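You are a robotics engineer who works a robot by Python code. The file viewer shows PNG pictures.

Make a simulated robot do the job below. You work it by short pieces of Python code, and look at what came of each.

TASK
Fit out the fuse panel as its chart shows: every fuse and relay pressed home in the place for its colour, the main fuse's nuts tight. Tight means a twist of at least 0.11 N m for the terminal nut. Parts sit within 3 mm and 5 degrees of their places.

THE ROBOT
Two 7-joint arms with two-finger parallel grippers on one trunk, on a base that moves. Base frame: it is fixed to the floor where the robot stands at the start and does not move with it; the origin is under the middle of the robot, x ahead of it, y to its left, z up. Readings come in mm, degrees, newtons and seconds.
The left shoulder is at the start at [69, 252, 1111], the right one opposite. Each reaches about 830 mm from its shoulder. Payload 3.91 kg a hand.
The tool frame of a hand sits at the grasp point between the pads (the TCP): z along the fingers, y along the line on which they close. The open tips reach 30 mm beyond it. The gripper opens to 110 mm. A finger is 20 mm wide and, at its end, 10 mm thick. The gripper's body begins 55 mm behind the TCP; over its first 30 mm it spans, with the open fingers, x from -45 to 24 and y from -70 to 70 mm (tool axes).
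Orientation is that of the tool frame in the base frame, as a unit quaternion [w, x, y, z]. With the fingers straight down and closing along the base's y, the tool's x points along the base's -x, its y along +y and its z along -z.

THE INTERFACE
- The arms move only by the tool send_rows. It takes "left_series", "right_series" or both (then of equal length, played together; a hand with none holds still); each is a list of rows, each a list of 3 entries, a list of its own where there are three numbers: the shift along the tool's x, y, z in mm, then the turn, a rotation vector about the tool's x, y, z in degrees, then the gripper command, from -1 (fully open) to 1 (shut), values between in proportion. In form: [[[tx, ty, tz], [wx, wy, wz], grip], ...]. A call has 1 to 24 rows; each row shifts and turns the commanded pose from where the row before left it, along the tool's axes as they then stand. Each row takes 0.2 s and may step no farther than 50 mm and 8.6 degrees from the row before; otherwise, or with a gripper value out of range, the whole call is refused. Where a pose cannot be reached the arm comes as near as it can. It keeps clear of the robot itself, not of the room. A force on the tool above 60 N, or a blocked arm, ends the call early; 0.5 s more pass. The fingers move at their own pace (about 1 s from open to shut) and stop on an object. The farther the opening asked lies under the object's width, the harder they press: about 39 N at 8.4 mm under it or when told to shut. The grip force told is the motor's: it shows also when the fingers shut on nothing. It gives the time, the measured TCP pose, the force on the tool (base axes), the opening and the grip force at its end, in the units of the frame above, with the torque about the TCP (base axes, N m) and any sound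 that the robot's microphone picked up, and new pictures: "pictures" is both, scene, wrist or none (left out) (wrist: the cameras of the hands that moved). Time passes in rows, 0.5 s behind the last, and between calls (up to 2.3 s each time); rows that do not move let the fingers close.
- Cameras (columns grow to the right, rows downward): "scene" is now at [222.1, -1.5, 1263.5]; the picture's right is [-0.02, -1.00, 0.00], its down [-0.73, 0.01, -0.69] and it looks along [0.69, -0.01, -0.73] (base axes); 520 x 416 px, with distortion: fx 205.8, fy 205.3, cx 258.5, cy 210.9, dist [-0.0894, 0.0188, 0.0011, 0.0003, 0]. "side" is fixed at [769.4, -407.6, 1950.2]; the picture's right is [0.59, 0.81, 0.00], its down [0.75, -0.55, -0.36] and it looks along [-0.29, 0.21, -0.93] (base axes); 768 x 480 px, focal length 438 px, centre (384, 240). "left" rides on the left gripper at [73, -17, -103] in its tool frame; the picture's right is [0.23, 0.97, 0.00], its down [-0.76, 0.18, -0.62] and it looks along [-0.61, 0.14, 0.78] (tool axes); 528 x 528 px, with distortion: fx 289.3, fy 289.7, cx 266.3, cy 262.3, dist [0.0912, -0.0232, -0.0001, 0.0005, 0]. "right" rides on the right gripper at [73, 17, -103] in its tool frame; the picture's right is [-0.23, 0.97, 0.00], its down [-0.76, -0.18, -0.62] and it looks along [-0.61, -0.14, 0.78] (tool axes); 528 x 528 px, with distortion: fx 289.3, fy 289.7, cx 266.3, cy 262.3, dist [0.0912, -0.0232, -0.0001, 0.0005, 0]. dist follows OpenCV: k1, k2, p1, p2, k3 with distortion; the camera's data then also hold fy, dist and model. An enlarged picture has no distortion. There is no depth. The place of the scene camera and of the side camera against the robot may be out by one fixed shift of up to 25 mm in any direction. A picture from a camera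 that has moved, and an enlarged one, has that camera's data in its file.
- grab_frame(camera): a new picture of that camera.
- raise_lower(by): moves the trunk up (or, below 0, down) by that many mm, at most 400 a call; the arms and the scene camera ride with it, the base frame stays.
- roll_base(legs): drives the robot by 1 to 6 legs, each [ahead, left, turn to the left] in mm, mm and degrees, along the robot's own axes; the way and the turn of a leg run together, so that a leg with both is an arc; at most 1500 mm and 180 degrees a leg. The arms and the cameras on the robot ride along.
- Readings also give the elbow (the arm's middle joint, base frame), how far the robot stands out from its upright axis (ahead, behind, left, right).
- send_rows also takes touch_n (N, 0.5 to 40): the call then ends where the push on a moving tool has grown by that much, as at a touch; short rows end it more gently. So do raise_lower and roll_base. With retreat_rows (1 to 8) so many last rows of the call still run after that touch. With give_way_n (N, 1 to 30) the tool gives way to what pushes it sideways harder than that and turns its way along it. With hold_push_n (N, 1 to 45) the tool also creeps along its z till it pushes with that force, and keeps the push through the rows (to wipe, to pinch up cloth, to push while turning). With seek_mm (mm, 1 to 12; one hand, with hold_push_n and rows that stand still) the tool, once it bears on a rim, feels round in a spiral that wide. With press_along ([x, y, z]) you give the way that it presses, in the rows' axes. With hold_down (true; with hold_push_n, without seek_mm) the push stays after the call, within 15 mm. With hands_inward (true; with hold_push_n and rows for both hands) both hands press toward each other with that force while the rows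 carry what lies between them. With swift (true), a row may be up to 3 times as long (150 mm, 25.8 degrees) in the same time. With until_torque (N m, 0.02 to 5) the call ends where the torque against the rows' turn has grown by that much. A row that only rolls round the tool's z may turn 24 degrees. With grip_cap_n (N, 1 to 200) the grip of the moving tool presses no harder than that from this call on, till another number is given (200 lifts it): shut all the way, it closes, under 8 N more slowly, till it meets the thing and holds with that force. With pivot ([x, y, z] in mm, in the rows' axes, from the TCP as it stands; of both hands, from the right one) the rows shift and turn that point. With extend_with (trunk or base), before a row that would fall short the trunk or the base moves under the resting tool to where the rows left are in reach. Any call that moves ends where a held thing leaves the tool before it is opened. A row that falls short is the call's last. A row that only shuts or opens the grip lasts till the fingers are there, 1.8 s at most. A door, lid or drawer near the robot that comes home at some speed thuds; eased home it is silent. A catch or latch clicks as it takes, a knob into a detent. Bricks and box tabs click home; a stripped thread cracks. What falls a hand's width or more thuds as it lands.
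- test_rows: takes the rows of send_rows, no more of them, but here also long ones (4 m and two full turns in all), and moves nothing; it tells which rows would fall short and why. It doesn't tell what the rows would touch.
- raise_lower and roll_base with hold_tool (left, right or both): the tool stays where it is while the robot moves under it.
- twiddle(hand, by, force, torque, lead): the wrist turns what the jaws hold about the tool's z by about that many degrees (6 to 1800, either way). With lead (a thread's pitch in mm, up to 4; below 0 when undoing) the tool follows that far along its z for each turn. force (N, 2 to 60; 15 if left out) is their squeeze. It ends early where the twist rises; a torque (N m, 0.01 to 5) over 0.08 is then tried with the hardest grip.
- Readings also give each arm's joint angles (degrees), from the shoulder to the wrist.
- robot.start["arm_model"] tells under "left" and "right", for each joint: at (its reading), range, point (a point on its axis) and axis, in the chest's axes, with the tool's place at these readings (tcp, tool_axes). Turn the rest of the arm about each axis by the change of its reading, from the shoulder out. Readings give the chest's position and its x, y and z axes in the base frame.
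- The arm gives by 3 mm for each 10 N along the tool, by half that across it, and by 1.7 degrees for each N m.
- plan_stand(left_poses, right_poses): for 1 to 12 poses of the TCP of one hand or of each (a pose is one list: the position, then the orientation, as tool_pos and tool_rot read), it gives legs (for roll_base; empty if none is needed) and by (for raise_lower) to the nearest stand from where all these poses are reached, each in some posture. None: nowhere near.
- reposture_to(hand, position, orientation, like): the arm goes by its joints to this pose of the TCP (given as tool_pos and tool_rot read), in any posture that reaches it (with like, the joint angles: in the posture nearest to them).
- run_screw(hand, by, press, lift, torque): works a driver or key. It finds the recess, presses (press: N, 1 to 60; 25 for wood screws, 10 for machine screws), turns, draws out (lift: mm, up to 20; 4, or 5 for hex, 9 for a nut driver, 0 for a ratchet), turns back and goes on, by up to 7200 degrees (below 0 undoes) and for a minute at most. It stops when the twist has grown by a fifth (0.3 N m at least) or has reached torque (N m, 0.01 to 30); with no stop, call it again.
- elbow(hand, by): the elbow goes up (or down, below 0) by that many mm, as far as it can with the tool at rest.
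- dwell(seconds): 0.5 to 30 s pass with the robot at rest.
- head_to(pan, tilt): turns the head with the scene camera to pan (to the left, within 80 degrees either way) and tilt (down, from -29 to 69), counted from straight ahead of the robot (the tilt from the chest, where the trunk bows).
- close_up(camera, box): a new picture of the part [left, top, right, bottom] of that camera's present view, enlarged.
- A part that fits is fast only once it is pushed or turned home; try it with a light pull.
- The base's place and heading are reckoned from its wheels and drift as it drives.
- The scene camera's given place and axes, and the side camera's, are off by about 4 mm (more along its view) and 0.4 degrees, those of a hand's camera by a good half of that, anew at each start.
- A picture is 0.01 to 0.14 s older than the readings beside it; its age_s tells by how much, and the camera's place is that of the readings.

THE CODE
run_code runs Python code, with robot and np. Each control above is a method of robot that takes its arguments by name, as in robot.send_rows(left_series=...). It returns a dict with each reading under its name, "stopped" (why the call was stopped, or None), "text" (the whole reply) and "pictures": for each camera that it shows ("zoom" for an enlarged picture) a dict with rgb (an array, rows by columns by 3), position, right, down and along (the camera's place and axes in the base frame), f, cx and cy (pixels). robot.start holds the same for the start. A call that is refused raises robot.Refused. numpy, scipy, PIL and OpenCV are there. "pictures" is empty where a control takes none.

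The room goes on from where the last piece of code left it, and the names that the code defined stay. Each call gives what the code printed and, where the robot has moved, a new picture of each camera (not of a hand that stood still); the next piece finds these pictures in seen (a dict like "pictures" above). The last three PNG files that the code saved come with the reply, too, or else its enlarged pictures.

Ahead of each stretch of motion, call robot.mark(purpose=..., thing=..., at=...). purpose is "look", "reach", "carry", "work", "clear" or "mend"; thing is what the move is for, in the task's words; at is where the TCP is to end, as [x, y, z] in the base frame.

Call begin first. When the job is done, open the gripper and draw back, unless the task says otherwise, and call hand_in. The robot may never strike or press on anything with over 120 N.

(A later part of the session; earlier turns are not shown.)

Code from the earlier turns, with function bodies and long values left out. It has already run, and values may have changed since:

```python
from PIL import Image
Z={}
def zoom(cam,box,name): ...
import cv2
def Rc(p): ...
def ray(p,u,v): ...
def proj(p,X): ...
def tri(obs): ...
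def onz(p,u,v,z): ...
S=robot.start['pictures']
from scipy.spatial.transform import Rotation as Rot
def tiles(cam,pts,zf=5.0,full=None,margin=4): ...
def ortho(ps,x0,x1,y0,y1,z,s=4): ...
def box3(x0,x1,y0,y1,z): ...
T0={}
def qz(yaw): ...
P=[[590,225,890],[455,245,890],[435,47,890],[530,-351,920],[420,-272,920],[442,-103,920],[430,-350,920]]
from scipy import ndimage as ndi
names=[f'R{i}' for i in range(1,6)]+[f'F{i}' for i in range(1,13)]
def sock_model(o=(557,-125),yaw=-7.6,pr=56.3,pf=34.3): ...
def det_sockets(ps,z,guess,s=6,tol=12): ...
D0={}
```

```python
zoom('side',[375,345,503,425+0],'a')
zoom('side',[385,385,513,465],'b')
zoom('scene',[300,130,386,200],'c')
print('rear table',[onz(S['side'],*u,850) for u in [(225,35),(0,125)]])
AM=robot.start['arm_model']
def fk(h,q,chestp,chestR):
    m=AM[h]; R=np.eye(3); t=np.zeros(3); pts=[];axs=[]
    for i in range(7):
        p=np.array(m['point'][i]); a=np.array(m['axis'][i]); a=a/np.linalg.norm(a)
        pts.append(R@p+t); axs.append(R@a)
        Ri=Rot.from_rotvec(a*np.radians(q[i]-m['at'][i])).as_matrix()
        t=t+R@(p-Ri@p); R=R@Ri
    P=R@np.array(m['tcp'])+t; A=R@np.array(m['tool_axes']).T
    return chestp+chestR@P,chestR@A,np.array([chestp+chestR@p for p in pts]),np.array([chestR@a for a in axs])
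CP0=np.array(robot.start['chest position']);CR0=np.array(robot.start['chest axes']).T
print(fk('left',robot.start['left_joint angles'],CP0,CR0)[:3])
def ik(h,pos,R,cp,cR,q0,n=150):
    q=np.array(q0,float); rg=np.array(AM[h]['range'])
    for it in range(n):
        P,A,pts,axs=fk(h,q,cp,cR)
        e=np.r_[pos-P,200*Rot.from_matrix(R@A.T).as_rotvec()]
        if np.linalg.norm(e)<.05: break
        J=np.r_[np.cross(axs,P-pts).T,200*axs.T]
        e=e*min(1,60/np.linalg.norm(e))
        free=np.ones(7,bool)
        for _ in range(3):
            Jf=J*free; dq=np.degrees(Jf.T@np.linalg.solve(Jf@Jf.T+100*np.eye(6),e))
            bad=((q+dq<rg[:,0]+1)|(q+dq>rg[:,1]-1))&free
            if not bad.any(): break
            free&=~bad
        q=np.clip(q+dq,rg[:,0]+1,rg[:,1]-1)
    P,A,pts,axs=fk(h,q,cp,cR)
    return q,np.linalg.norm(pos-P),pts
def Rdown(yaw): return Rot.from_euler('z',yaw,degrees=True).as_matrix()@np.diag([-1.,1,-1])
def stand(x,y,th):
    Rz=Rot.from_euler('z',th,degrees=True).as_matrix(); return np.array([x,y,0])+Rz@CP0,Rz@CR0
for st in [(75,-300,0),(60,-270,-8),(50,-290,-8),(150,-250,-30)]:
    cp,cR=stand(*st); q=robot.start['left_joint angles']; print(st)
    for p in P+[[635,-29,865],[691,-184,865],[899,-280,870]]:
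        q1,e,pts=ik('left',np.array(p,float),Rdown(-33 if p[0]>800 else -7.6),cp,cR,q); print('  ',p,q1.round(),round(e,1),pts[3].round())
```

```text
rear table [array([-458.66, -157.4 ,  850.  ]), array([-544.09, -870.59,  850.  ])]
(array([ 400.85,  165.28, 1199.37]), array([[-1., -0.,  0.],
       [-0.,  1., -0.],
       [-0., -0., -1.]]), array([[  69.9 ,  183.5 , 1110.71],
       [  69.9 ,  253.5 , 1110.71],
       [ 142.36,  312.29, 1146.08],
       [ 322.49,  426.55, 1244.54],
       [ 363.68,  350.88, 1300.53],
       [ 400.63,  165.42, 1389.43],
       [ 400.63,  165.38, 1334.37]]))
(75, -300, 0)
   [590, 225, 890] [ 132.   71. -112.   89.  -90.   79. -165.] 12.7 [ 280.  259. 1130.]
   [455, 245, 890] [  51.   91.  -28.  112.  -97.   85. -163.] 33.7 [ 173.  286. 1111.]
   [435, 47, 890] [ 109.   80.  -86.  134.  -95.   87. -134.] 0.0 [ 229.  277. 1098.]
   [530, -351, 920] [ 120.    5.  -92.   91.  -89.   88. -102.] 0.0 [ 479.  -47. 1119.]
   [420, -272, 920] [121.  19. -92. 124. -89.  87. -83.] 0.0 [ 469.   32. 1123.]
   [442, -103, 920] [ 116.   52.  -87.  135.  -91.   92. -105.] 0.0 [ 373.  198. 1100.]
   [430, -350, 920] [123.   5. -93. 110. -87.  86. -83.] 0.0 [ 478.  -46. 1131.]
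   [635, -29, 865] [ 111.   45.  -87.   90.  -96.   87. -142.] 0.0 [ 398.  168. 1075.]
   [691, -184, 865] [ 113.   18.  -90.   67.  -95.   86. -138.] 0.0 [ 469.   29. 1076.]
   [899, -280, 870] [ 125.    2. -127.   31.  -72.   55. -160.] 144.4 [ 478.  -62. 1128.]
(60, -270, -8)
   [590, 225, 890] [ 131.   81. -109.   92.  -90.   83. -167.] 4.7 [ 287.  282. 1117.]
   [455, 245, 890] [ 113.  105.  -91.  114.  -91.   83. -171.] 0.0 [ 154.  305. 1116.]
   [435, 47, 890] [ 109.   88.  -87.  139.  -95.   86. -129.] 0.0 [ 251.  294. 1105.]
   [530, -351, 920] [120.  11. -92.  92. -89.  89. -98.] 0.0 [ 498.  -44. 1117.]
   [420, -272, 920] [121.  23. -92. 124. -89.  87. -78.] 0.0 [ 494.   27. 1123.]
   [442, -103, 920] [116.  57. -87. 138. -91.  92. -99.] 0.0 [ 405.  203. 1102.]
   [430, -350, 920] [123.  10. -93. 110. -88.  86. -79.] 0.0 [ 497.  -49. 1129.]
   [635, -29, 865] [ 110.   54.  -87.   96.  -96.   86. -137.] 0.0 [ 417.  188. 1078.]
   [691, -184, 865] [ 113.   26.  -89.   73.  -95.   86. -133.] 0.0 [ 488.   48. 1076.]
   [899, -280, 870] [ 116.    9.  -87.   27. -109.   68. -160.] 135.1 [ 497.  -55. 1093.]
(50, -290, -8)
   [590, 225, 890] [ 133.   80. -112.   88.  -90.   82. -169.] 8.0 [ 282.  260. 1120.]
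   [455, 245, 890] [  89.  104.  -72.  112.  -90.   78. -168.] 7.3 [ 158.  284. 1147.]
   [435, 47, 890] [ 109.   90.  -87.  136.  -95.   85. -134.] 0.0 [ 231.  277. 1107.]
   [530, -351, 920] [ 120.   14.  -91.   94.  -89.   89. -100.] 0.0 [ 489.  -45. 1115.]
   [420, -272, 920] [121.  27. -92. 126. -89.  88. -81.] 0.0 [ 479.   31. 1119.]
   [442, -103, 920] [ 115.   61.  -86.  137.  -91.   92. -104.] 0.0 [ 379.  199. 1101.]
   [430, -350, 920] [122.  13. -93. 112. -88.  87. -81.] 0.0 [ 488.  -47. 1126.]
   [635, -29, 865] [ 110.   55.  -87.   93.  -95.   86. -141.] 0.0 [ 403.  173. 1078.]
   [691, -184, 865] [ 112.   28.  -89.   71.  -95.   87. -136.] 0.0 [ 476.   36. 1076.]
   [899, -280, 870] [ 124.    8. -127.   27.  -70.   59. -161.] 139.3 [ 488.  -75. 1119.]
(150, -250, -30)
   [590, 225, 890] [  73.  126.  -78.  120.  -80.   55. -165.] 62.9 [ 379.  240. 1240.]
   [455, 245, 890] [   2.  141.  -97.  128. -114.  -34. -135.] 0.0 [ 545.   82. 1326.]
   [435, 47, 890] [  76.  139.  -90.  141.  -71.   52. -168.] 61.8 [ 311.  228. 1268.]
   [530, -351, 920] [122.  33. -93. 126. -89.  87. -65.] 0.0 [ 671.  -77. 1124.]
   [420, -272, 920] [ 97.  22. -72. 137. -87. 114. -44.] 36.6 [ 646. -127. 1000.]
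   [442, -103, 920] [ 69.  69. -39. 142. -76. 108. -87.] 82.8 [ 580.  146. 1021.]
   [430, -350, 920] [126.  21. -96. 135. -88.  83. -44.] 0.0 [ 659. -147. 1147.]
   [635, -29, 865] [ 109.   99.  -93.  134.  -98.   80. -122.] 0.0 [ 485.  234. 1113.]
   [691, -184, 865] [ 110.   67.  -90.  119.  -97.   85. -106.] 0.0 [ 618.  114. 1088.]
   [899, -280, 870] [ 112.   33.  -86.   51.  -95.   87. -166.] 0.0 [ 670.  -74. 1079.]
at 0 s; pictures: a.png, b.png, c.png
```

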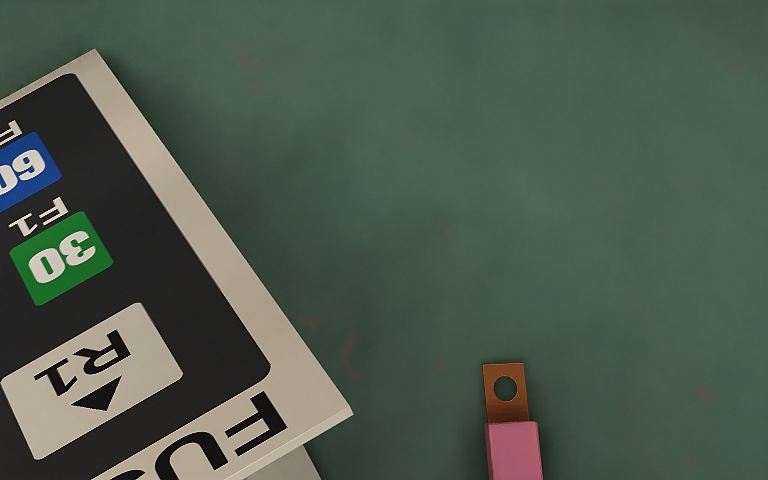

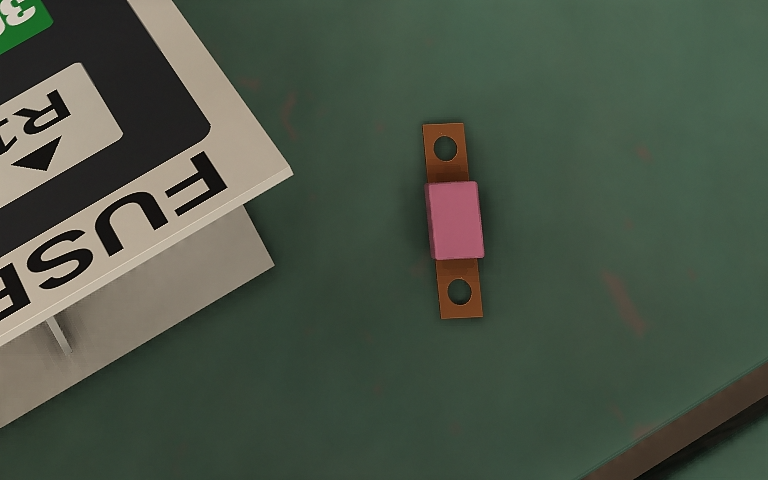

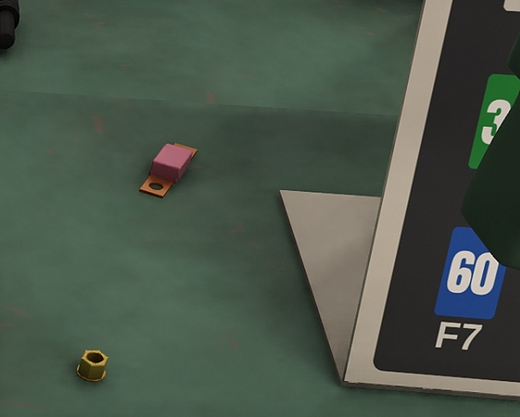

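```python
from scipy.optimize import least_squares
tn=[f'TR{i}' for i in range(5)]+[f'TM{i}' for i in range(6)]+[f'TN{i}' for i in range(6)]  # index from the right (small y) to the left
tcol=dict(zip(tn,['white','white','purple','orange','orange']+['green']*3+['yellow']*3+['blue','blue','red','red','red','green']))
def R2(a): c,s=np.cos(np.radians(a)),np.sin(np.radians(a)); return np.array([[c,-s],[s,c]])
def tray_model(o,yaw=-7.6):
    L={}
    for i in range(5): L[f'TR{i}']=(124,-12+56*i)
    for i in range(6): L[f'TM{i}']=(56,40*i); L[f'TN{i}']=(0,40*i)
    return {k:np.array(o)+R2(yaw)@np.array(v) for k,v in L.items()}
def det_label(ps,c,z,col,relay,s=8,h=9):
    c=np.array(c[:2],float)
    for it in range(3):
        hx,hy=(7,7) if relay else (9.5,5)
        if it==0: hx+=3;hy+=3
        im=ortho(ps,c[0]-hx,c[0]+hx,c[1]-hy,c[1]+hy,z,s).astype(float)
        if (im.sum(2)<1).mean()>.02: return None
        if relay or col=='yellow':
            g=im.max(2); bg=np.percentile(g,60); w=np.clip((bg*.62-g)/(bg*.15),0,1)
        else:
            g=im.min(2); sat=im.max(2)-g
            face=ndi.binary_fill_holes(ndi.binary_closing(sat>25,iterations=4,border_value=0)|(sat>25))
            w=np.clip((g-85)/25,0,1)
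            lab,n=ndi.label(w>0); edge=np.unique(np.r_[lab[0],lab[-1],lab[:,0],lab[:,-1]]); w[np.isin(lab,edge)]=0
        if relay:
            lab,n=ndi.label(w>.3)
            if n==0: return None
            w=w*ndi.binary_dilation(lab==1+np.argmax(ndi.sum(w,lab,range(1,n+1))),iterations=2)
        if w.sum()<8*s*s: return None
        cy,cx=ndi.center_of_mass(w); c=np.array([c[0]+hx-(cy+.5)/s,c[1]+hy-(cx+.5)/s])
    return np.r_[c,z],w.sum()/s/s
T0['right','tray']=tiles('right',box3(390,600,0,100,886),full=S['right'])
def px2w(u,v): return np.array([650-v/3,310-u/3])
gs={'side':(px2w(789,633),px2w(871,261)),'scene':(px2w(792,609),px2w(878,228)),'left':(px2w(792,651),px2w(885,263))}
L0={}
for cam in ['side','scene','left']:
    L0[cam]={}; tm=tray_model(gs[cam][0]); off=gs[cam][1]-tm['TR0']
    for k in tn:
        r=det_label(T0[cam,'tray'],tm[k]+(off if k[1]=='R' else 0),886,tcol[k],k[1]=='R')
        if r is not None: L0[cam][k]=r
L0['right']={}
for k,u in [('TN0',(483,94)),('TM0',(466,145)),('TM1',(503,141)),('TR1',(488,195))]:
    r=det_label(T0['right','tray'],onz(S['right'],*u,886),886,tcol[k],k[1]=='R')
    if r is not None: L0['right'][k]=r
for k in tn: print(k,[ (c,L0[c][k][0][:2].round(1).tolist(),round(L0[c][k][1])) for c in L0 if k in L0[c]])
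```

```text
TR0 [('side', [562.7, 19.5], 36), ('scene', [573.7, 16.9], 38)]
TR1 [('side', [570.3, 75.7], 37), ('scene', [581.7, 72.8], 38), ('left', [569.5, 72.3], 38), ('right', [569.8, 82.9], 39)]
TR2 [('side', [577.9, 131.8], 36), ('scene', [589.6, 128.7], 37), ('left', [577.0, 129.5], 38)]
TR3 [('side', [585.5, 187.9], 36), ('scene', [597.7, 184.7], 37), ('left', [584.5, 186.6], 38)]
TR4 [('side', [593.1, 244.1], 36), ('scene', [605.8, 240.8], 38), ('left', [592.0, 243.7], 38)]
TM0 [('side', [493.8, 39.4], 37), ('scene', [501.2, 38.4], 34), ('left', [488.9, 38.2], 40)]
TM1 [('side', [499.2, 79.4], 37), ('scene', [506.8, 77.8], 35), ('left', [494.2, 78.7], 41), ('right', [495.3, 86.0], 37)]
TM2 [('side', [504.6, 119.3], 37), ('scene', [512.4, 117.3], 36), ('left', [499.5, 119.0], 39)]
TM3 [('side', [510.1, 159.3], 25), ('scene', [518.0, 156.8], 25), ('left', [503.4, 158.4], 31)]
TM4 [('side', [515.4, 199.2], 24), ('scene', [523.7, 196.4], 25), ('left', [507.5, 196.0], 24)]
TM5 [('side', [520.8, 239.1], 24), ('scene', [529.3, 236.1], 26), ('left', [515.7, 239.5], 21)]
TN0 [('side', [438.6, 46.9], 44), ('scene', [446.8, 46.0], 39), ('left', [433.1, 45.7], 43)]
TN1 [('side', [444.1, 86.8], 43), ('scene', [452.4, 85.5], 39), ('left', [438.4, 86.1], 42)]
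TN2 [('side', [449.5, 126.7], 38), ('scene', [458.1, 125.0], 36), ('left', [443.8, 126.5], 39)]
TN3 [('side', [454.9, 166.7], 38), ('scene', [463.7, 164.6], 36), ('left', [449.2, 166.9], 38)]
TN4 [('side', [460.4, 206.6], 38), ('scene', [469.3, 204.1], 37), ('left', [454.6, 207.2], 39)]
TN5 [('side', [466.0, 246.5], 38), ('scene', [475.1, 243.7], 38), ('left', [460.1, 247.5], 40)]
at 0 s; pictures: 064_zoom.png, 065_zoom.png, 066_zoom.png
```

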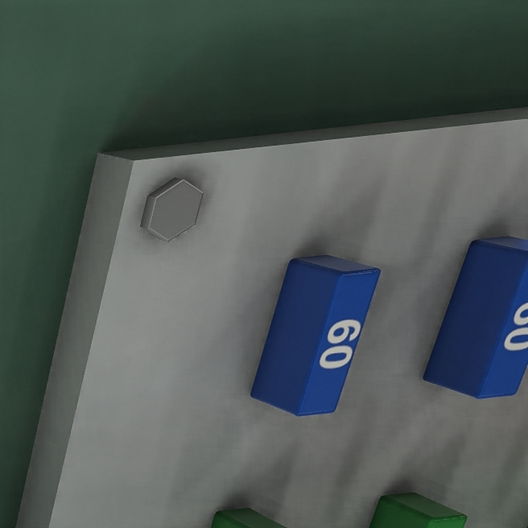

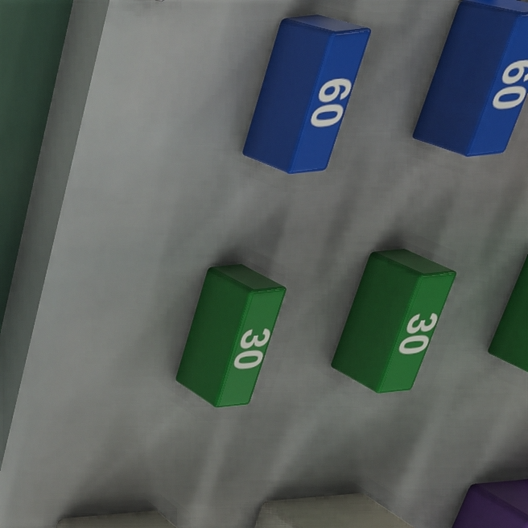

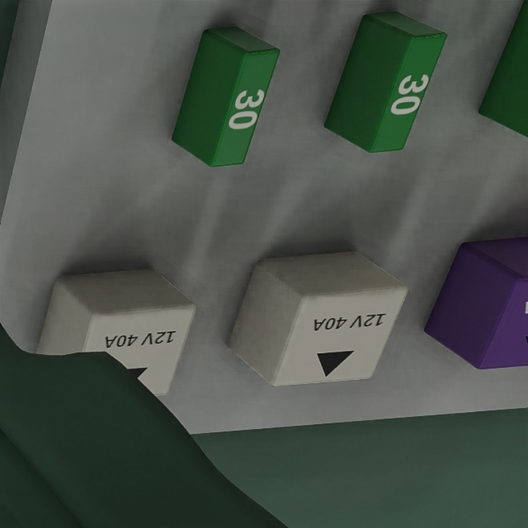

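```python
VIEWS=[]  # dict(cam, stand, pos, R, obs={name:(dir_in_cam, sigma_mm)})
def add_view(cam,st,p,pts,sig=.12):
    pos=np.array(p['position'],float); R=Rc(p); U,_,Vt=np.linalg.svd(R); Ro=U@Vt
    v=dict(cam=cam,stand=st,pos=pos,R=Ro,obs={},R0=R)
    VIEWS.append(v); add_obs(v,pts,sig); return v
def add_obs(v,pts,sig=.12):
    for k,X in pts.items():
        d=v['R0']@(np.array(X)-v['pos']); v['obs'][k]=(d/np.linalg.norm(d),sig)
for cam in ['side','scene','left','right']:
    pts={k:x[0] for k,x in D0[cam].items() if not(cam=='left' and k=='F2')}
    v=add_view(cam,0,T0[cam,'panel'][0],pts)
    add_obs(v,{k:x[0] for k,x in L0[cam].items() if not(cam=='left' and k in('TM3','TM4','TM5'))},.2)
def w_pts(par):
    W={}; px,py,pz,pa,pr,pf,d1,d2,dy=par['panel']; R=R2(pa)
    for i in range(5): W[f'R{i+1}']=np.r_[[px,py]+R@[0,-pr*i],pz]
    for i in range(6):
        W[f'F{i+1}']=np.r_[[px,py]+R@[-d1,dy-pf*i],pz]; W[f'F{i+7}']=np.r_[[px,py]+R@[-d1-d2,dy-pf*i],pz]
    tx,ty,tz,ta,tzr,tf,tr,e1,e2,ey=par['tray']; R=R2(ta)
    for i in range(5): W[f'TR{i}']=np.r_[[tx,ty]+R@[e1+e2,ey+tr*i],tzr]
    for i in range(6):
        W[f'TM{i}']=np.r_[[tx,ty]+R@[e1,tf*i]+R@par['lab_'+tcol[f'TM{i}']],tz]; W[f'TN{i}']=np.r_[[tx,ty]+R@[0,tf*i]+R@par['lab_'+tcol[f'TN{i}']],tz]
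    for k in par:
        if k.startswith('p_'): W[k[2:]]=par[k]
    return W
PRI={}
PRI['panel']=([557,-125,895,-7.6,56,34,62,56,8],[30,30,30,3,.3,.2,.3,.3,1])
PRI['tray']=([435,48,888,-7.6,892,40,56,56,70,-10],[30,30,30,3,30,.2,.3,.3,3,5])
for c in ['green','yellow','red','blue']: PRI['lab_'+c]=([0,0],[.4,.2])
for c in ['left','right']: PRI['cam_'+c]=([0]*6,[1.6,1.6,2.5,.2,.2,.2])
for c in ['side','scene']: PRI['cam_'+c]=([0]*6,[12,12,12,.35,.35,.35])
CUR=[0]
def campose(v,par):
    c=par['cam_'+v['cam']]; pos=v['pos']+v['R'].T@c[:3]; R=Rot.from_rotvec(np.radians(c[3:])).as_matrix()@v['R']
    if 'id' in v:
        n=par['v_'+v['id']]; pos=pos+n[:3]; R=R@Rot.from_rotvec(np.radians(n[3:])).as_matrix().T
    if v['stand']!=CUR[0]:
        s=par[f"st_{v['stand']}"]; Rz=Rot.from_euler('z',s[2],degrees=True).as_matrix(); c0=np.array([500,-150,0])
        pos=Rz@(pos-c0)+c0+[s[0],s[1],0]; R=R@Rz.T
    return pos,R
PAR={}
def solve(verbose=True,extra=None):
    keys=list(PRI); sz=np.cumsum([0]+[len(PRI[k][0]) for k in keys])
    m=np.concatenate([np.array(PRI[k][0],float) for k in keys]); sg=np.concatenate([np.array(PRI[k][1],float) for k in keys])
    x0=np.concatenate([np.array(PAR.get(k,PRI[k][0]),float) for k in keys])
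    un=lambda x:{k:x[sz[i]:sz[i+1]] for i,k in enumerate(keys)}
    def res(x,rep=False):
        par=un(x); W=w_pts(par); out=[(x-m)/sg]
        for v in VIEWS:
            ks=[k for k in v['obs'] if k in W]
            if not ks: continue
            pos,R=campose(v,par); c=(np.array([W[k] for k in ks])-pos)@R.T
            d=np.array([v['obs'][k][0] for k in ks]); s=np.array([v['obs'][k][1] for k in ks])
            e=(c-d*(c*d).sum(1)[:,None]); out.append((e/s[:,None]).ravel())
            if rep: n=np.linalg.norm(e,axis=1); print('  view',v['cam'],v['stand'],v.get('id'),len(ks),'rms %.2f max %.2f'%(np.sqrt((n**2).mean()),n.max()),ks[n.argmax()])
        if extra: out.append(extra(par,W))
        return np.concatenate(out)
    r=least_squares(res,x0,x_scale=np.minimum(sg,1),loss='soft_l1',f_scale=3)
    PAR.clear(); PAR.update(un(r.x)); sd=un(np.sqrt(np.diag(np.linalg.inv(r.jac.T@r.jac))))
    if verbose:
        res(r.x,True)
        for k in keys:
            if not k.startswith(('v_','lab_')): print(k,PAR[k],'+-',sd[k])
    return w_pts(PAR)
def pix_obs(v,p,d,sig=.4):
    for k,u in d.items():
        o,r=ray(p,*u); add_obs(v,{k:o+r*500},sig)
pix_obs(VIEWS[0],Z['b'],{'mh0':(445,148),'mh1':(459.5,291.5),'mtop':(456,220),'cfoot':(273,265.5),'ctop':(293,173)})
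pix_obs(VIEWS[1],Z['c'],{'mh0':(156,186),'mtop':(174,155),'cfoot':(279,190.5)},.6)
pix_obs(VIEWS[1],S['scene'],{'ctop':(378,90)},2)
for k,p in dict(mh0=[877,-268,850],mtop=[899,-280,856],cfoot=[868,-346,848],ctop=[830,-342,1105]).items(): PRI['p_'+k]=(p,[50]*3)
W=solve()
```

```text
view side 0 None 38 rms 0.06 max 0.24 cfoot
  view scene 0 None 38 rms 0.34 max 1.99 ctop
  view left 0 None 16 rms 0.04 max 0.07 TM2
  view right 0 None 19 rms 0.02 max 0.06 TR1
panel [ 553.75 -125.24  895.23   -7.74   56.04   34.02   61.98   56.14    8.02] +- [1.64 1.4  1.88 0.12 0.12 0.07 0.13 0.12 0.07]
tray [433.17  50.8  889.85  -7.78 894.12  40.02  56.06  55.24  71.49 -11.97] +- [1.6  1.33 1.89 0.13 1.88 0.09 0.12 0.18 0.28 0.17]
cam_left [ 1.64  0.15  4.13  0.04 -0.06 -0.23] +- [1.33 1.25 1.92 0.1  0.1  0.1 ]
cam_right [-2.19  0.83 -1.58  0.05 -0.09  0.1 ] +- [1.36 1.26 1.89 0.1  0.09 0.1 ]
cam_side [ 0.84 -8.45  6.83 -0.01 -0.01 -0.05] +- [2.47 2.52 2.25 0.09 0.09 0.12]
cam_scene [ -5.54   7.57 -14.78  -0.14  -0.09   0.32] +- [1.35 1.31 1.89 0.06 0.09 0.09]
p_mh0 [ 867.59 -261.75  852.34] +- [2.02 1.83 2.12]
p_mtop [ 888.75 -276.12  862.69] +- [2.05 1.87 2.12]
p_cfoot [ 861.25 -341.49  852.55] +- [2.07 1.87 2.13]
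p_ctop [ 821.17 -335.57 1113.26] +- [2.07 1.84 2.72]
at 0 s; pictures: none, as the robot has not moved
```

```python
def corr(p,cam,stand=None,vid=None):
    R=Rc(p); U,_,Vt=np.linalg.svd(R)
    v=dict(cam=cam,stand=CUR[0] if stand is None else stand,pos=np.array(p['position'],float),R=U@Vt)
    if vid: v['id']=vid
    pos,R=campose(v,PAR); q=dict(p); q.update(position=pos,right=R[0],down=R[1],along=R[2]); return q
pb=corr(Z['b'],'side')
h0=onz(pb,445,148,852.3);h1=onz(pb,459.5,291.5,852.3); print(h0,h1,np.linalg.norm(h1-h0),np.degrees(np.arctan2(*(h1-h0)[[1,0]])))
print('top',[onz(pb,*u,862.7) for u in [(428,183),(478,181),(485,257),(435,259)]], 'tab',[onz(pb,*u,852.3) for u in [(423,124),(464,123),(483,317),(442,318)]])
ps=corr(Z['sp'],'side'); print('nuts',onz(ps,614.5,429,860),onz(ps,729.5,243,860))
zoom('side',[425,305,449+0,345],'tmp')
def slerp_path(way,n):
    "way: list of (pos,yaw); smooth path with n rows"
    from scipy.interpolate import PchipInterpolator
    Pw=np.array([np.r_[w[0],w[1]] for w in way],float)
    d=np.r_[0,np.cumsum(np.maximum(np.linalg.norm(np.diff(Pw[:,:3],axis=0),axis=1)/45,np.abs(np.diff(Pw[:,3]))/8))]
    return PchipInterpolator(d/d[-1],Pw)(np.linspace(0,1,n+1))
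for st in [(105,-275,-35),(100,-260,-35)]:
    cp,cR=stand(*st); q=np.array(robot.start['left_joint angles']); p0=fk('left',q,cp,cR)[0]; print(st,p0)
    for w in slerp_path([(p0,-35),((700,-235,1110),70),((850,-250,1000),135),((889,-275,935),149)],24)[::3]:
        q,e,pts=ik('left',w[:3],Rdown(w[3]),cp,cR,q); print('  ',w,q.round(),round(e,1),pts[3].round())
    q,e,pts=ik('left',np.array([889,-275,882.]),Rdown(149),cp,cR,q); print('  ',q.round(),round(e,1),pts[3].round())
```

```text
[ 867.61 -261.79  852.3 ] [ 910.24 -289.92  852.3 ] 51.066436458563516 -33.418534333200135
top [array([ 872.41, -276.35,  862.7 ]), array([ 883.14, -260.44,  862.7 ]), array([ 905.29, -275.49,  862.7 ]), array([ 894.66, -291.25,  862.7 ])] tab [array([ 855.84, -263.15,  852.3 ]), array([ 864.97, -250.02,  852.3 ]), array([ 922.34, -288.39,  852.3 ]), array([ 913.42, -301.2 ,  852.3 ])]
nuts [ 684.57 -182.1   860.  ] [626.31 -24.76 860.  ]
(105, -275, -35) [ 528.16 -369.53 1199.37]
   [ 528.16 -369.53 1199.37  -35.  ] [ 147.   36.  -74.  104.  -58.  114. -102.] 0.0 [ 611. -107. 1250.]
   [ 558.82 -321.87 1188.3   -11.98] [148.  46. -77. 108. -58. 114. -86.] 0.0 [ 611.  -52. 1239.]
   [ 594.05 -282.45 1171.25   11.05] [149.  54. -81. 110. -60. 114. -71.] 0.0 [ 606.   -7. 1223.]
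   [ 633.12 -253.56 1149.63   34.07] [148.  60. -85. 108. -65. 113. -57.] 0.0 [ 600.   23. 1206.]
   [ 675.28 -237.52 1124.8    57.09] [147.  63. -89. 104. -71. 111. -43.] 0.0 [ 598.   36. 1194.]
   [ 720.37 -235.33 1098.09   80.13] [144.  63. -93.  98. -75. 108. -28.] 0.0 [ 602.   31. 1186.]
   [ 771.5  -238.68 1066.82  103.21] [141.  60. -96.  88. -79. 103. -14.] 0.0 [ 611.   14. 1180.]
   [ 827.59 -246.02 1022.42  126.22] [136.  55. -99.  74. -82.  97.   0.] 0.0 [ 624.  -18. 1169.]
   [ 889. -275.  935.  149.] [ 125.   43. -101.   50.  -82.   88.   11.] 0.0 [ 641.  -92. 1133.]
   [ 120.   42. -101.   50.  -82.   82.   11.] 0.0 [ 642.  -94. 1109.]
(100, -260, -35) [ 523.16 -354.53 1199.37]
   [ 523.16 -354.53 1199.37  -35.  ] [ 147.   36.  -74.  104.  -58.  114. -102.] 0.0 [ 606.  -92. 1250.]
   [ 555.4  -311.96 1188.3   -11.98] [148.  45. -77. 107. -58. 114. -86.] 0.0 [ 607.  -41. 1240.]
   [ 591.87 -276.93 1171.25   11.05] [148.  53. -81. 108. -61. 114. -71.] 0.0 [ 603.   -0. 1225.]
   [ 631.91 -251.36 1149.63   34.07] [148.  58. -86. 107. -66. 113. -57.] 0.0 [ 599.   27. 1210.]
   [ 674.88 -237.21 1124.8    57.09] [146.  61. -90. 102. -71. 111. -43.] 0.0 [ 598.   38. 1198.]
   [ 720.59 -235.33 1098.09   80.13] [144.  60. -93.  95. -76. 107. -28.] 0.0 [ 602.   32. 1190.]
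   [ 771.74 -238.68 1066.82  103.21] [141.  57. -97.  85. -79. 103. -14.] 0.0 [ 611.   14. 1183.]
   [ 827.62 -246.02 1022.42  126.22] [136.  52. -99.  71. -82.  97.  -0.] 0.0 [ 623.  -19. 1171.]
   [ 889. -275.  935.  149.] [ 125.   39. -101.   45.  -82.   88.    9.] 0.0 [ 636.  -98. 1132.]
   [ 120.   39. -101.   44.  -82.   83.    9.] 0.0 [ 637. -101. 1107.]
at 0 s; pictures: tmp.png
```

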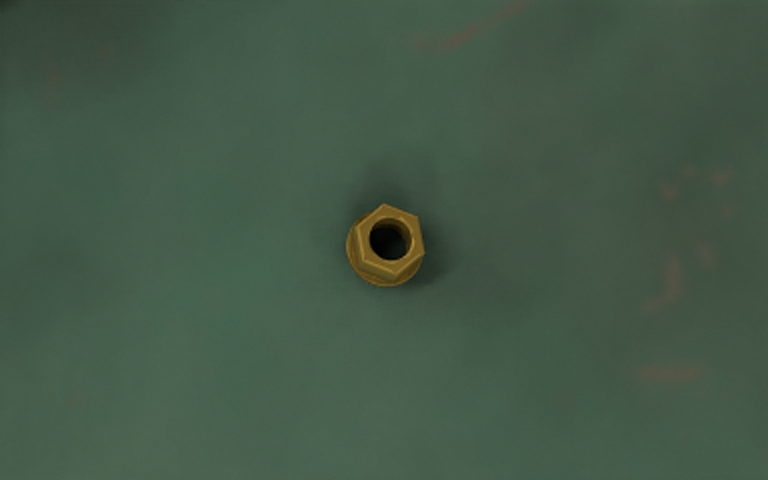

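```python
def leg_to(cur,goal):
    d=R2(-cur[2])@(np.array(goal[:2],float)-np.array(cur[:2])); th=np.radians(goal[2]-cur[2])
    if abs(th)<1e-6: return [float(d[0]),float(d[1]),0.]
    V=np.array([[np.sin(th),-(1-np.cos(th))],[1-np.cos(th),np.sin(th)]])/th
    a=np.linalg.solve(V,d); return [float(a[0]),float(a[1]),float(np.degrees(th))]
leg=leg_to(robot.start['robot x, y, heading'],(100,-260,-35)); print(leg)
robot.mark(purpose='reach',thing='main fuse',at=[889,-276,883])
r=robot.roll_base(legs=[leg]); print(r['text']); last=r
```

```text
[175.97475209212615, -219.09840224234668, -35.2]
t: 2.9
left_tool_pos: [522.4, -360.7, 1199.7]
left_tool_rot: [0.0, 0.307, 0.952, 0.0]
left_contact_force: [0.6, -0.5, 0.0]
left_moment: [-0.02, -0.03, 0.01]
left_grip_width: 110.1
left_grasp_force: 0.1
left_joint angles: [145.0, 36.1, -71.7, 104.1, -58.6, 115.1, -101.3]
left_elbow: [612.2, -103.2, 1242.1]
right_tool_pos: [301.5, -644.0, 1174.9]
right_tool_rot: [0.0, 0.306, 0.952, 0.0]
right_contact_force: [0.3, 0.0, 0.3]
right_moment: [0.02, 0.02, 0.03]
right_grip_width: 110.0
right_grasp_force: 0.0
right_joint angles: [143.1, 43.2, -71.8, 111.7, -58.4, 113.7, -101.8]
right_elbow: [79.8, -810.9, 1227.6]
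trunk travel left (down, up): [-375.0, 139.0]
robot x, y, heading: [103.6, -261.2, -35.7]
stands out: [445.0, 299.0, 497.0, 531.0]
chest position: [144.6, -291.3, 1119.7]
chest axes: [[0.7107, -0.51, -0.4846], [0.5832, 0.8123, 0.0004], [0.3934, -0.2829, 0.8747]]
head pan, tilt: [-0.9, 46.5]
at 3 s; pictures: scene, right, left, side
```

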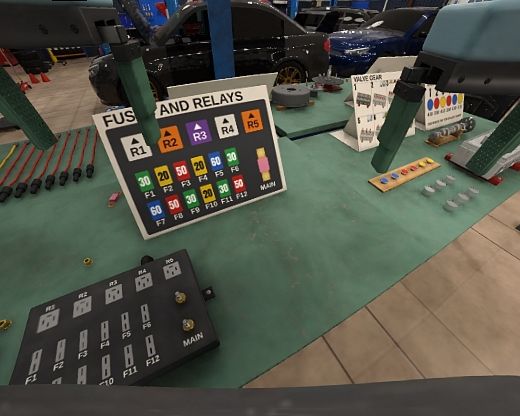

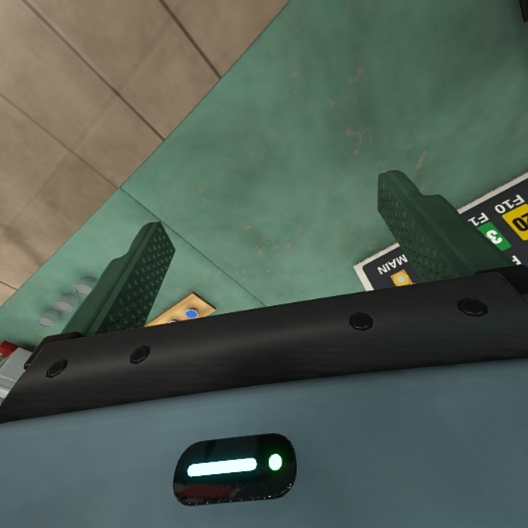

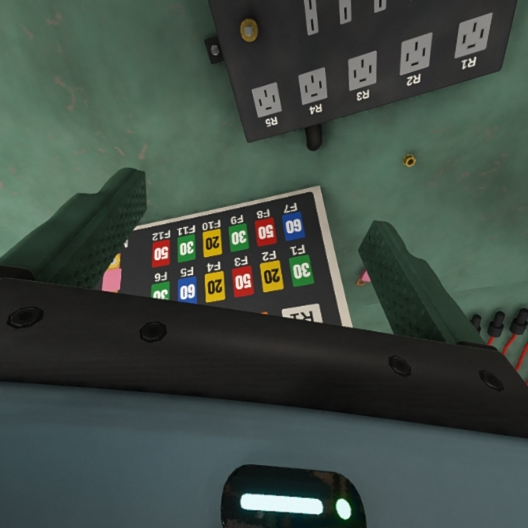

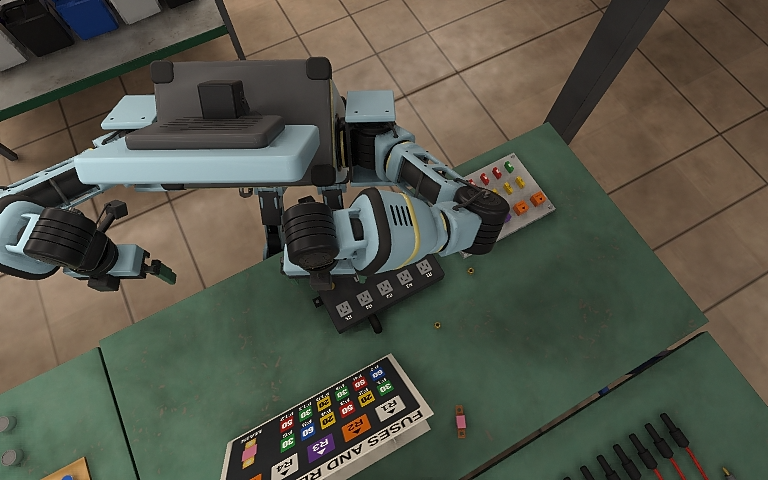

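```python
def inview(full,X,m=12):
    uv=proj(full,X); H,Wd=full['rgb'].shape[:2]; c=(np.atleast_2d(X)-full['position'])@np.array(full['along'])
    return (uv[:,0]>m)&(uv[:,0]<Wd-m)&(uv[:,1]>m)&(uv[:,1]<H-m)&(c>0)
def panel_view(cam,vid,free=None,zf=4,noise=(.25,.04)):
    full=robot.grab_frame(camera=cam)['pictures'][cam]; W=w_pts(PAR); cf=corr(full,cam)
    ks=[k for k in (free or names) if inview(cf,W[k])[0]]
    if not ks: return None
    z=W['R1'][2]
    g={k:onz(full,*proj(cf,W[k])[0],z)[:2] for k in ks}
    pts=np.array([np.r_[g[k]+[a,b],z] for k in ks for a in(-20,20) for b in (-20,20)])
    ts=tiles(cam,pts,zf,full); d=det_sockets(ts,z,g)
    print(cam,{k:round(x[1]) for k,x in d.items()})
    v=add_view(cam,CUR[0],ts[0],{k:x[0] for k,x in d.items()}); v['id']=vid
    PRI['v_'+vid]=([0]*6,[noise[0]]*3+[noise[1]]*3); PAR['v_'+vid]=np.zeros(6)
    return v,ts
CUR[0]=1; PRI['st_0']=([0,0,0],[10,10,1]); PAR['st_0']=np.zeros(3)
panel_view('left','l1'); panel_view('scene','s1')
W=solve()
Image.fromarray(robot.close_up(camera='scene',box=[85,75,305,250])['pictures']['zoom']['rgb']).save('chart.png')
```

```text
left {'R1': 930, 'R2': 931, 'R3': 932, 'R4': 933, 'R5': 935}
scene {'R1': 908, 'R2': 900, 'R3': 897, 'R4': 893, 'R5': 890, 'F1': 348, 'F2': 344, 'F3': 344, 'F4': 343, 'F5': 343, 'F6': 342, 'F10': 342, 'F11': 343, 'F12': 341}
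  view side 0 None 38 rms 0.07 max 0.33 cfoot
  view scene 0 None 38 rms 0.27 max 1.46 ctop
  view left 0 None 16 rms 0.10 max 0.15 TR4
  view right 0 None 19 rms 0.04 max 0.11 TR1
  view left 1 l1 5 rms 0.12 max 0.21 R5
  view scene 1 s1 14 rms 0.07 max 0.12 R1
panel [ 558.76 -134.27  895.54   -8.77   56.01   34.     61.91   56.07    8.  ] +- [1.88 1.72 1.87 0.13 0.11 0.07 0.13 0.12 0.07]
tray [441.52  43.95 889.97  -8.8  894.34  40.03  56.06  55.22  71.43 -12.02] +- [2.03 1.84 1.89 0.14 1.89 0.09 0.12 0.18 0.28 0.17]
cam_left [ 2.49 -0.02  4.23  0.01  0.1  -0.17] +- [1.43 1.25 1.92 0.09 0.09 0.1 ]
cam_right [-2.97  1.16 -1.57  0.02 -0.11  0.13] +- [1.46 1.26 1.9  0.09 0.09 0.1 ]
cam_side [-1.43 -9.53  7.14  0.05 -0.09 -0.01] +- [2.39 2.51 2.23 0.09 0.09 0.12]
cam_scene [ -4.25   7.3  -15.19  -0.1   -0.01   0.33] +- [1.44 1.29 1.9  0.05 0.09 0.09]
p_mh0 [ 870.16 -276.27  852.25] +- [2.07 1.96 2.1 ]
p_mtop [ 891.05 -291.02  862.57] +- [2.09 1.99 2.09]
p_cfoot [ 862.37 -355.9   852.43] +- [2.05 1.93 2.11]
p_ctop [ 821.87 -349.47 1113.22] +- [2.06 1.91 2.7 ]
st_0 [ 4.92 -7.46 -1.05] +- [1.43 1.4  0.05]
at 3 s; pictures: chart.png
```

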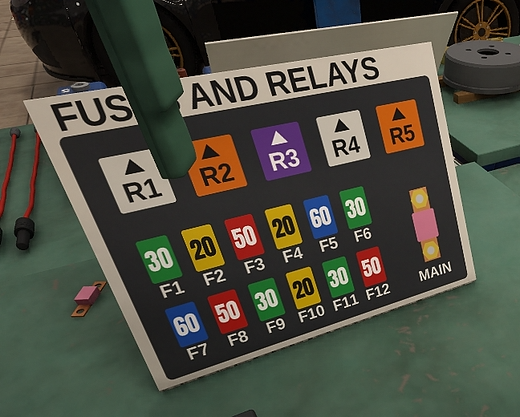

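```python
from scipy.interpolate import PchipInterpolator
def q2R(q): return Rot.from_quat([q[1],q[2],q[3],q[0]]).as_matrix()
def yaw_of(R): return np.degrees(np.arctan2(-R[1,0],-R[0,0]))
def gw(w): return float(np.clip(1-2*w/110,-1,1))
CMD={'p':np.array(last['left_tool_pos'],float),'R':q2R(last['left_tool_rot']),'g':-1.}
LOG=[]
def to_rows(poses,grips):
    p,R=CMD['p'].copy(),CMD['R'].copy(); rows=[]
    for (p1,R1),g in zip(poses,grips):
        rows.append([(R.T@(p1-p)).tolist(),np.degrees(Rot.from_matrix(R.T@R1).as_rotvec()).tolist(),float(g)]); p,R=p1,R1
    return rows
def plan(way,n=None,vmax=44,wmax=8.2,ease=True):
    "way: [(pos,yaw),...] after the present pose; smooth, eased"
    y0=yaw_of(CMD['R']); y0+=360*np.round((way[0][1]-y0)/360)
    Pw=np.array([np.r_[CMD['p'],y0]]+[np.r_[w[0],w[1]] for w in way],float)
    cost=lambda P:np.maximum(np.linalg.norm(np.diff(P[:,:3],axis=0),axis=1)/vmax,np.abs(np.diff(P[:,3]))/wmax)
    d=np.r_[0,np.cumsum(np.maximum(cost(Pw),1e-4))]; D=PchipInterpolator(d/d[-1],Pw)(np.linspace(0,1,400)); s=np.r_[0,np.cumsum(cost(D)+1e-9)]
    L=s[-1]
    if n is None: n=int(np.ceil(L+(1.6 if ease else 0)))
    wts=np.ones(n)
    if ease and n>=5: wts[[0,-1]]=.42; wts[[1,-2]]=.8
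    elif ease and n>=3: wts[[0,-1]]=.55
    t=np.cumsum(wts)/wts.sum()*L
    Q=np.array([np.interp(t,s,D[:,i]) for i in range(4)]).T
    return [(q[:3],Rdown(q[3])) for q in Q]
def brief(r):
    R=q2R(r['left_tool_rot'])
    print('t',r['t'],'stopped',r['stopped'],'| pos',np.array(r['left_tool_pos']),'cmd',CMD['p'],'yaw %.1f'%yaw_of(R),'z',R[:2,2].round(3).tolist(),'F',r['left_contact_force'],'M',r['left_moment'],'w',r['left_grip_width'],'gf',r['left_grasp_force'])
    known=('t:','left_','right_','trunk','robot x','stands','chest','head')
    for l in r['text'].split('\n'):
        if not l.startswith(known): print('   >>',l)
def send(poses,grips,**kw):
    global last
    if np.isscalar(grips): grips=[grips]*len(poses)
    r=robot.send_rows(left_series=to_rows(poses,grips),**kw); last=r
    if r['stopped'] is None and 'hold_push_n' not in kw and 'give_way_n' not in kw: CMD.update(p=np.array(poses[-1][0],float),R=poses[-1][1])
    else: CMD.update(p=np.array(r['left_tool_pos'],float),R=q2R(r['left_tool_rot']))
    CMD['g']=grips[-1]; LOG.append((CMD['p'].copy(),r)); brief(r); return r
def test(poses,g=0.):
    print(robot.test_rows(left_series=to_rows(poses,[g]*len(poses)))['text'])
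ct=W['ctop']; cb=np.array([672,-326,851.]); ex=np.r_[R2(-8.8)@[0,-1],0]
CH=np.array([cb+(ct-cb)*a+ex*b for a in np.linspace(0,1,30) for b in (0,10,25,50,100,150,200)])
HAND=np.array([[x,y,z] for x in(-45,24) for y in (-70,0,70) for z in(-55,-85,-115)]+[[x,y,z] for x in (50,100) for y in(-45,10) for z in(-85,-135)]+[[0,y,30] for y in(-65,65)]+[[60*np.cos(a),60*np.sin(a),z] for a in np.arange(0,6.3,.5) for z in(-150,-190,-230)],float)
def clear(poses): return [int(np.linalg.norm((p+HAND@R.T)[:,None]-CH[None],axis=2).min()) for p,R in poses]
mf=np.array([891.2,-290.7]); myaw=145.5
ps=plan([((690,-225,1120),50),((835,-225,1020),120),((*mf,928),myaw)],n=24)
print(clear(ps),clear([(np.r_[mf,883],Rdown(myaw))])); rows=to_rows(ps,[0]*24); print([ (round(np.linalg.norm(r[0])),round(np.linalg.norm(r[1]),1)) for r in rows]); test(ps)
```

```text
[255, 252, 250, 239, 216, 193, 170, 148, 129, 113, 101, 93, 93, 92, 75, 54, 49, 34, 38, 65, 49, 38, 39, 33] [33]
[(11, np.float64(3.4)), (20, np.float64(6.5)), (25, np.float64(8.1)), (25, np.float64(8.1)), (24, np.float64(8.1)), (23, np.float64(8.1)), (22, np.float64(8.1)), (21, np.float64(8.1)), (20, np.float64(8.1)), (19, np.float64(8.1)), (19, np.float64(8.1)), (19, np.float64(8.1)), (19, np.float64(8.1)), (19, np.float64(8.1)), (19, np.float64(8.1)), (20, np.float64(8.1)), (21, np.float64(8.1)), (21, np.float64(8.1)), (23, np.float64(8.1)), (24, np.float64(8.1)), (31, np.float64(8.1)), (42, np.float64(8.0)), (35, np.float64(5.9)), (18, np.float64(3.1))]
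every row is in reach
at 3 s; pictures: scene, side
```

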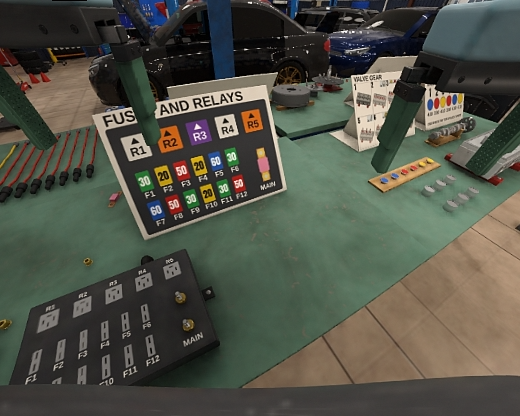

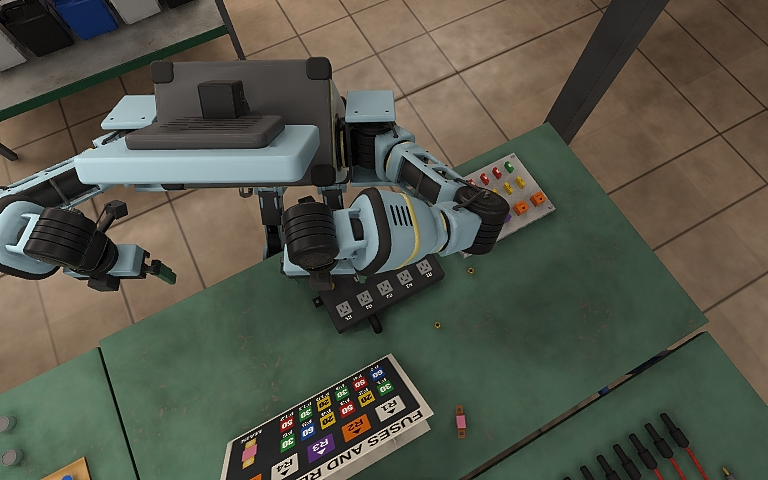

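```python
ps=plan([((690,-215,1120),50),((840,-212,1020),120),((*mf,928),myaw)],n=24)
print(clear(ps))
robot.mark(purpose='reach',thing='main fuse',at=[*mf,883])
r=send(ps,list(np.linspace(-1,gw(40),14))+[gw(40)]*10)
print(r['left_joint angles'],r['chest position'])
```

```text
[255, 252, 251, 240, 217, 194, 171, 150, 132, 118, 108, 102, 104, 102, 75, 59, 58, 43, 53, 76, 58, 44, 40, 33]
t 8.2 stopped None | pos [ 890.9 -287.9  927.8] cmd [ 891.2 -290.7  928. ] yaw 145.6 z [-0.004, -0.001] F [-0.9, 0.8, 0.2] M [0.0, -0.02, 0.0] w 39.8 gf 0.1
   >> left joints allow a turn about the tool's z of: [170.0, -160.0]
[122.9, 37.6, -100.0, 42.4, -82.1, 87.5, 5.6] [143.5, -290.2, 1122.5]
at 8 s; pictures: scene, left, side
```

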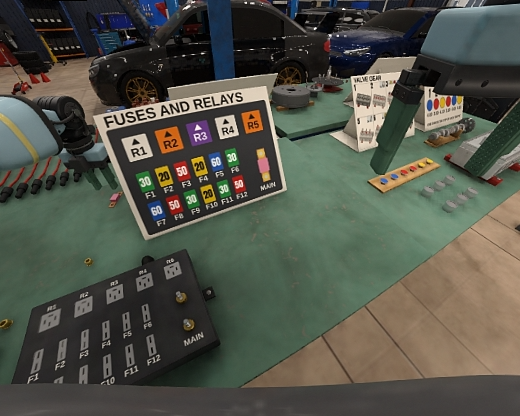

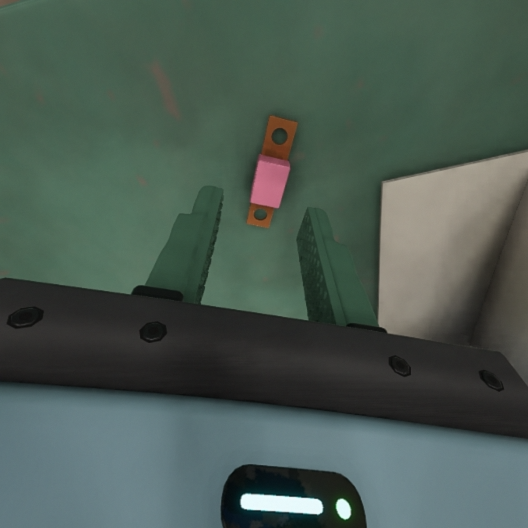

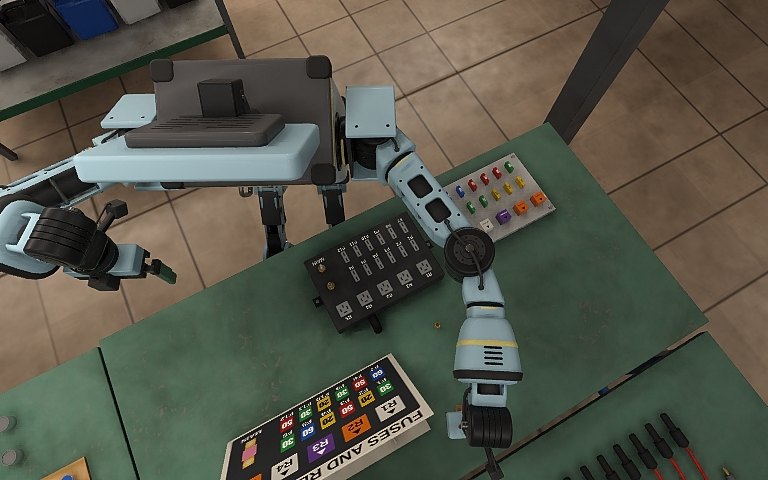

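```python
g=robot.grab_frame(camera='left'); print(g['text']); fl=g['pictures']['left']
def cam_in_tool(r,p):
    R=q2R(r['left_tool_rot']); return R.T@(np.array(p['position'])-r['left_tool_pos']),Rc(p)@R
print(cam_in_tool(last,fl)); print(cam_in_tool(robot.start,S['left'])); print(fl['position'],seen['left']['position'],last['left_tool_rot'])
print(fk('left',last['left_joint angles'],np.array(last['chest position']),np.array(last['chest axes']).T)[0])
zoom('left',[210,108,338,236],'m1'); zoom('left',[150,165,370,335],'m2'); zoom('left',[350,150,430,230],'m3')
```

```text
taken
(array([  73.48,  -16.71, -102.59]), array([[ 0.23,  0.97, -0.  ],
       [-0.76,  0.18, -0.62],
       [-0.61,  0.14,  0.78]]))
(array([  74.5,  -18.1, -102.9]), array([[ 0.23,  0.97, -0.  ],
       [-0.76,  0.18, -0.62],
       [-0.61,  0.14,  0.78]]))
[ 961.4 -315.6 1030.1] [ 961.4 -315.6 1030.1] [0.001, 0.955, -0.296, -0.002]
[ 891.53 -288.88  927.66]
at 8 s; pictures: m1.png, m2.png, m3.png
```

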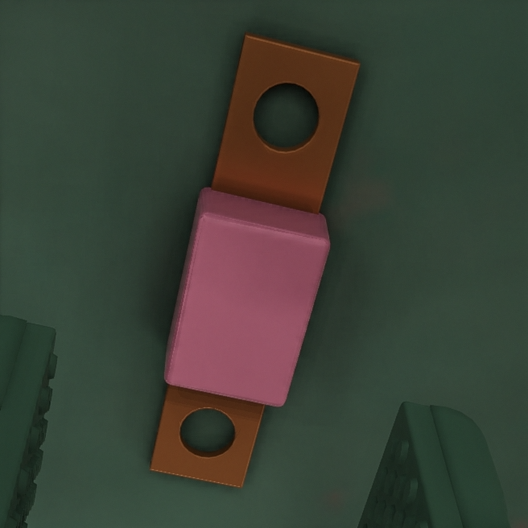

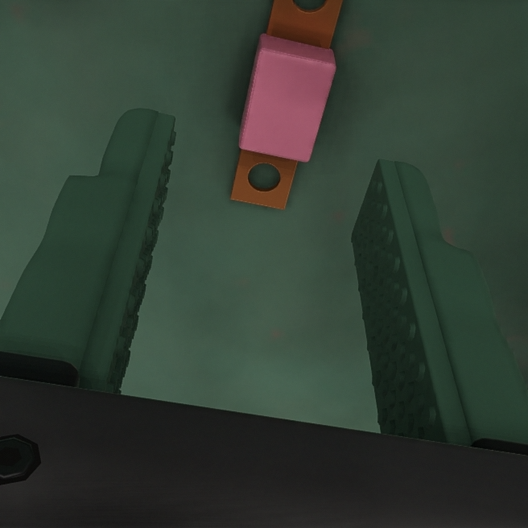

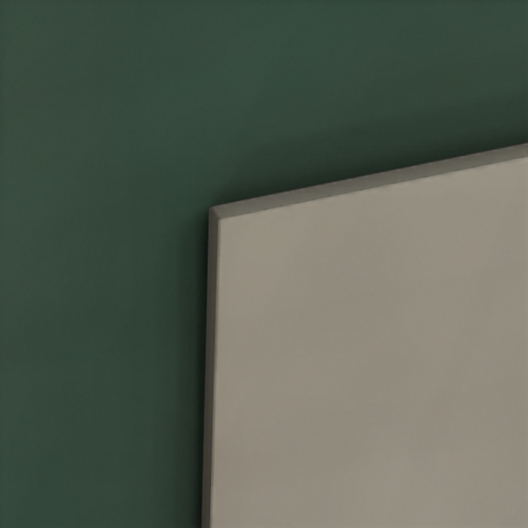

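```python
def quadc(c):
    h=lambda p:np.r_[p,1.]; x=np.cross(np.cross(h(c[0]),h(c[2])),np.cross(h(c[1]),h(c[3]))); return x[:2]/x[2]
def new_view(cam,vid,p,noise=(.25,.04)):
    v=add_view(cam,CUR[0],p,{}); v['id']=vid; PRI['v_'+vid]=([0]*6,[noise[0]]*3+[noise[1]]*3); PAR['v_'+vid]=np.zeros(6); return v
v=new_view('left','l2',Z['m1'])
pix_obs(v,Z['m1'],{'mh0':(207.5,432),'mh1':(286,117.5),'mtop':quadc([(201,211),(330,240),(284,406),(165,381)])},.25)
pix_obs(v,Z['m3'],{'cfoot':(218,219)},.3)
PRI['p_mh1']=([912,-305,852],[50]*3)
W=solve()
NOM=np.array([73.4,-17.3,-102.8]); RCT=cam_in_tool(robot.start,S['left'])[1]
def tool_from_cam(p):
    "TCP pose that goes with a left-camera picture"
    U,_,Vt=np.linalg.svd(Rc(p).T@RCT); R=U@Vt; return np.array(p['position'])-R@NOM,R
def ray_tool(p,u,v):
    t,R=tool_from_cam(p); o,d=ray(corr(p,'left'),u,v); return R.T@(o-t),R.T@d
def on_tool(p,u,v,ax,val):
    o,d=ray_tool(p,u,v); return o+d*(val-o[ax])/d[ax]
print(on_tool(Z['m2'],175,115,0,10),on_tool(Z['m2'],380,160,0,10),on_tool(Z['m2'],352,238,0,-10))
print(on_tool(Z['m2'],175,115,2,30),on_tool(Z['m2'],380,160,2,30),on_tool(Z['m2'],352,238,2,30))
print(on_tool(Z['m2'],112,392,0,10),on_tool(Z['m2'],446,440,0,10))
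print(tool_from_cam(fl)[0])
```

```text
view side 0 None 39 rms 0.10 max 0.50 cfoot
  view scene 0 None 38 rms 0.27 max 1.41 ctop
  view left 0 None 16 rms 0.10 max 0.15 TR4
  view right 0 None 19 rms 0.04 max 0.12 TR1
  view left 1 l1 5 rms 0.12 max 0.21 R5
  view scene 1 s1 14 rms 0.07 max 0.12 R1
  view left 1 l2 4 rms 0.09 max 0.16 cfoot
panel [ 557.59 -134.94  895.93   -8.78   55.98   33.99   61.88   56.05    8.  ] +- [0.74 0.59 1.62 0.11 0.1  0.06 0.11 0.1  0.07]
tray [440.45  43.25 890.35  -8.82 894.71  40.02  56.04  55.2   71.4  -12.01] +- [1.06 0.92 1.64 0.12 1.64 0.07 0.1  0.18 0.27 0.17]
cam_left [ 1.63 -0.38  3.59 -0.01  0.11 -0.17] +- [0.62 1.04 1.36 0.09 0.08 0.09]
cam_right [-3.94  1.08 -1.97  0.01 -0.1   0.12] +- [1.06 1.17 1.47 0.09 0.08 0.09]
cam_side [-2.68 -9.51  7.26  0.04 -0.1  -0.02] +- [2.02 2.13 2.15 0.09 0.08 0.1 ]
cam_scene [ -3.29   7.45 -15.72  -0.09  -0.02   0.33] +- [0.91 1.19 1.36 0.05 0.08 0.08]
p_mh0 [ 868.79 -277.09  852.59] +- [0.56 0.53 1.75]
p_mtop [ 889.95 -291.76  862.51] +- [0.57 0.54 1.77]
p_cfoot [ 860.76 -356.35  853.12] +- [0.58 0.52 1.74]
p_ctop [ 820.54 -350.14 1113.47] +- [0.85 0.66 2.59]
st_0 [ 4.45 -7.17 -1.06] +- [1.35 1.27 0.05]
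p_mh1 [ 910.76 -306.05  853.33] +- [0.61 0.56 2.27]
[ 10.   -21.86  30.29] [10.   20.31 29.52] [-10.    20.38  30.01]
[ 10.14 -21.85  30.  ] [ 9.77 20.44 30.  ] [-9.99 20.37 30.  ]
[ 10.   -20.6  -43.77] [ 10.    20.19 -43.22]
[ 890.59 -288.47  927.61]
at 8 s; pictures: none, as the robot has not moved
```

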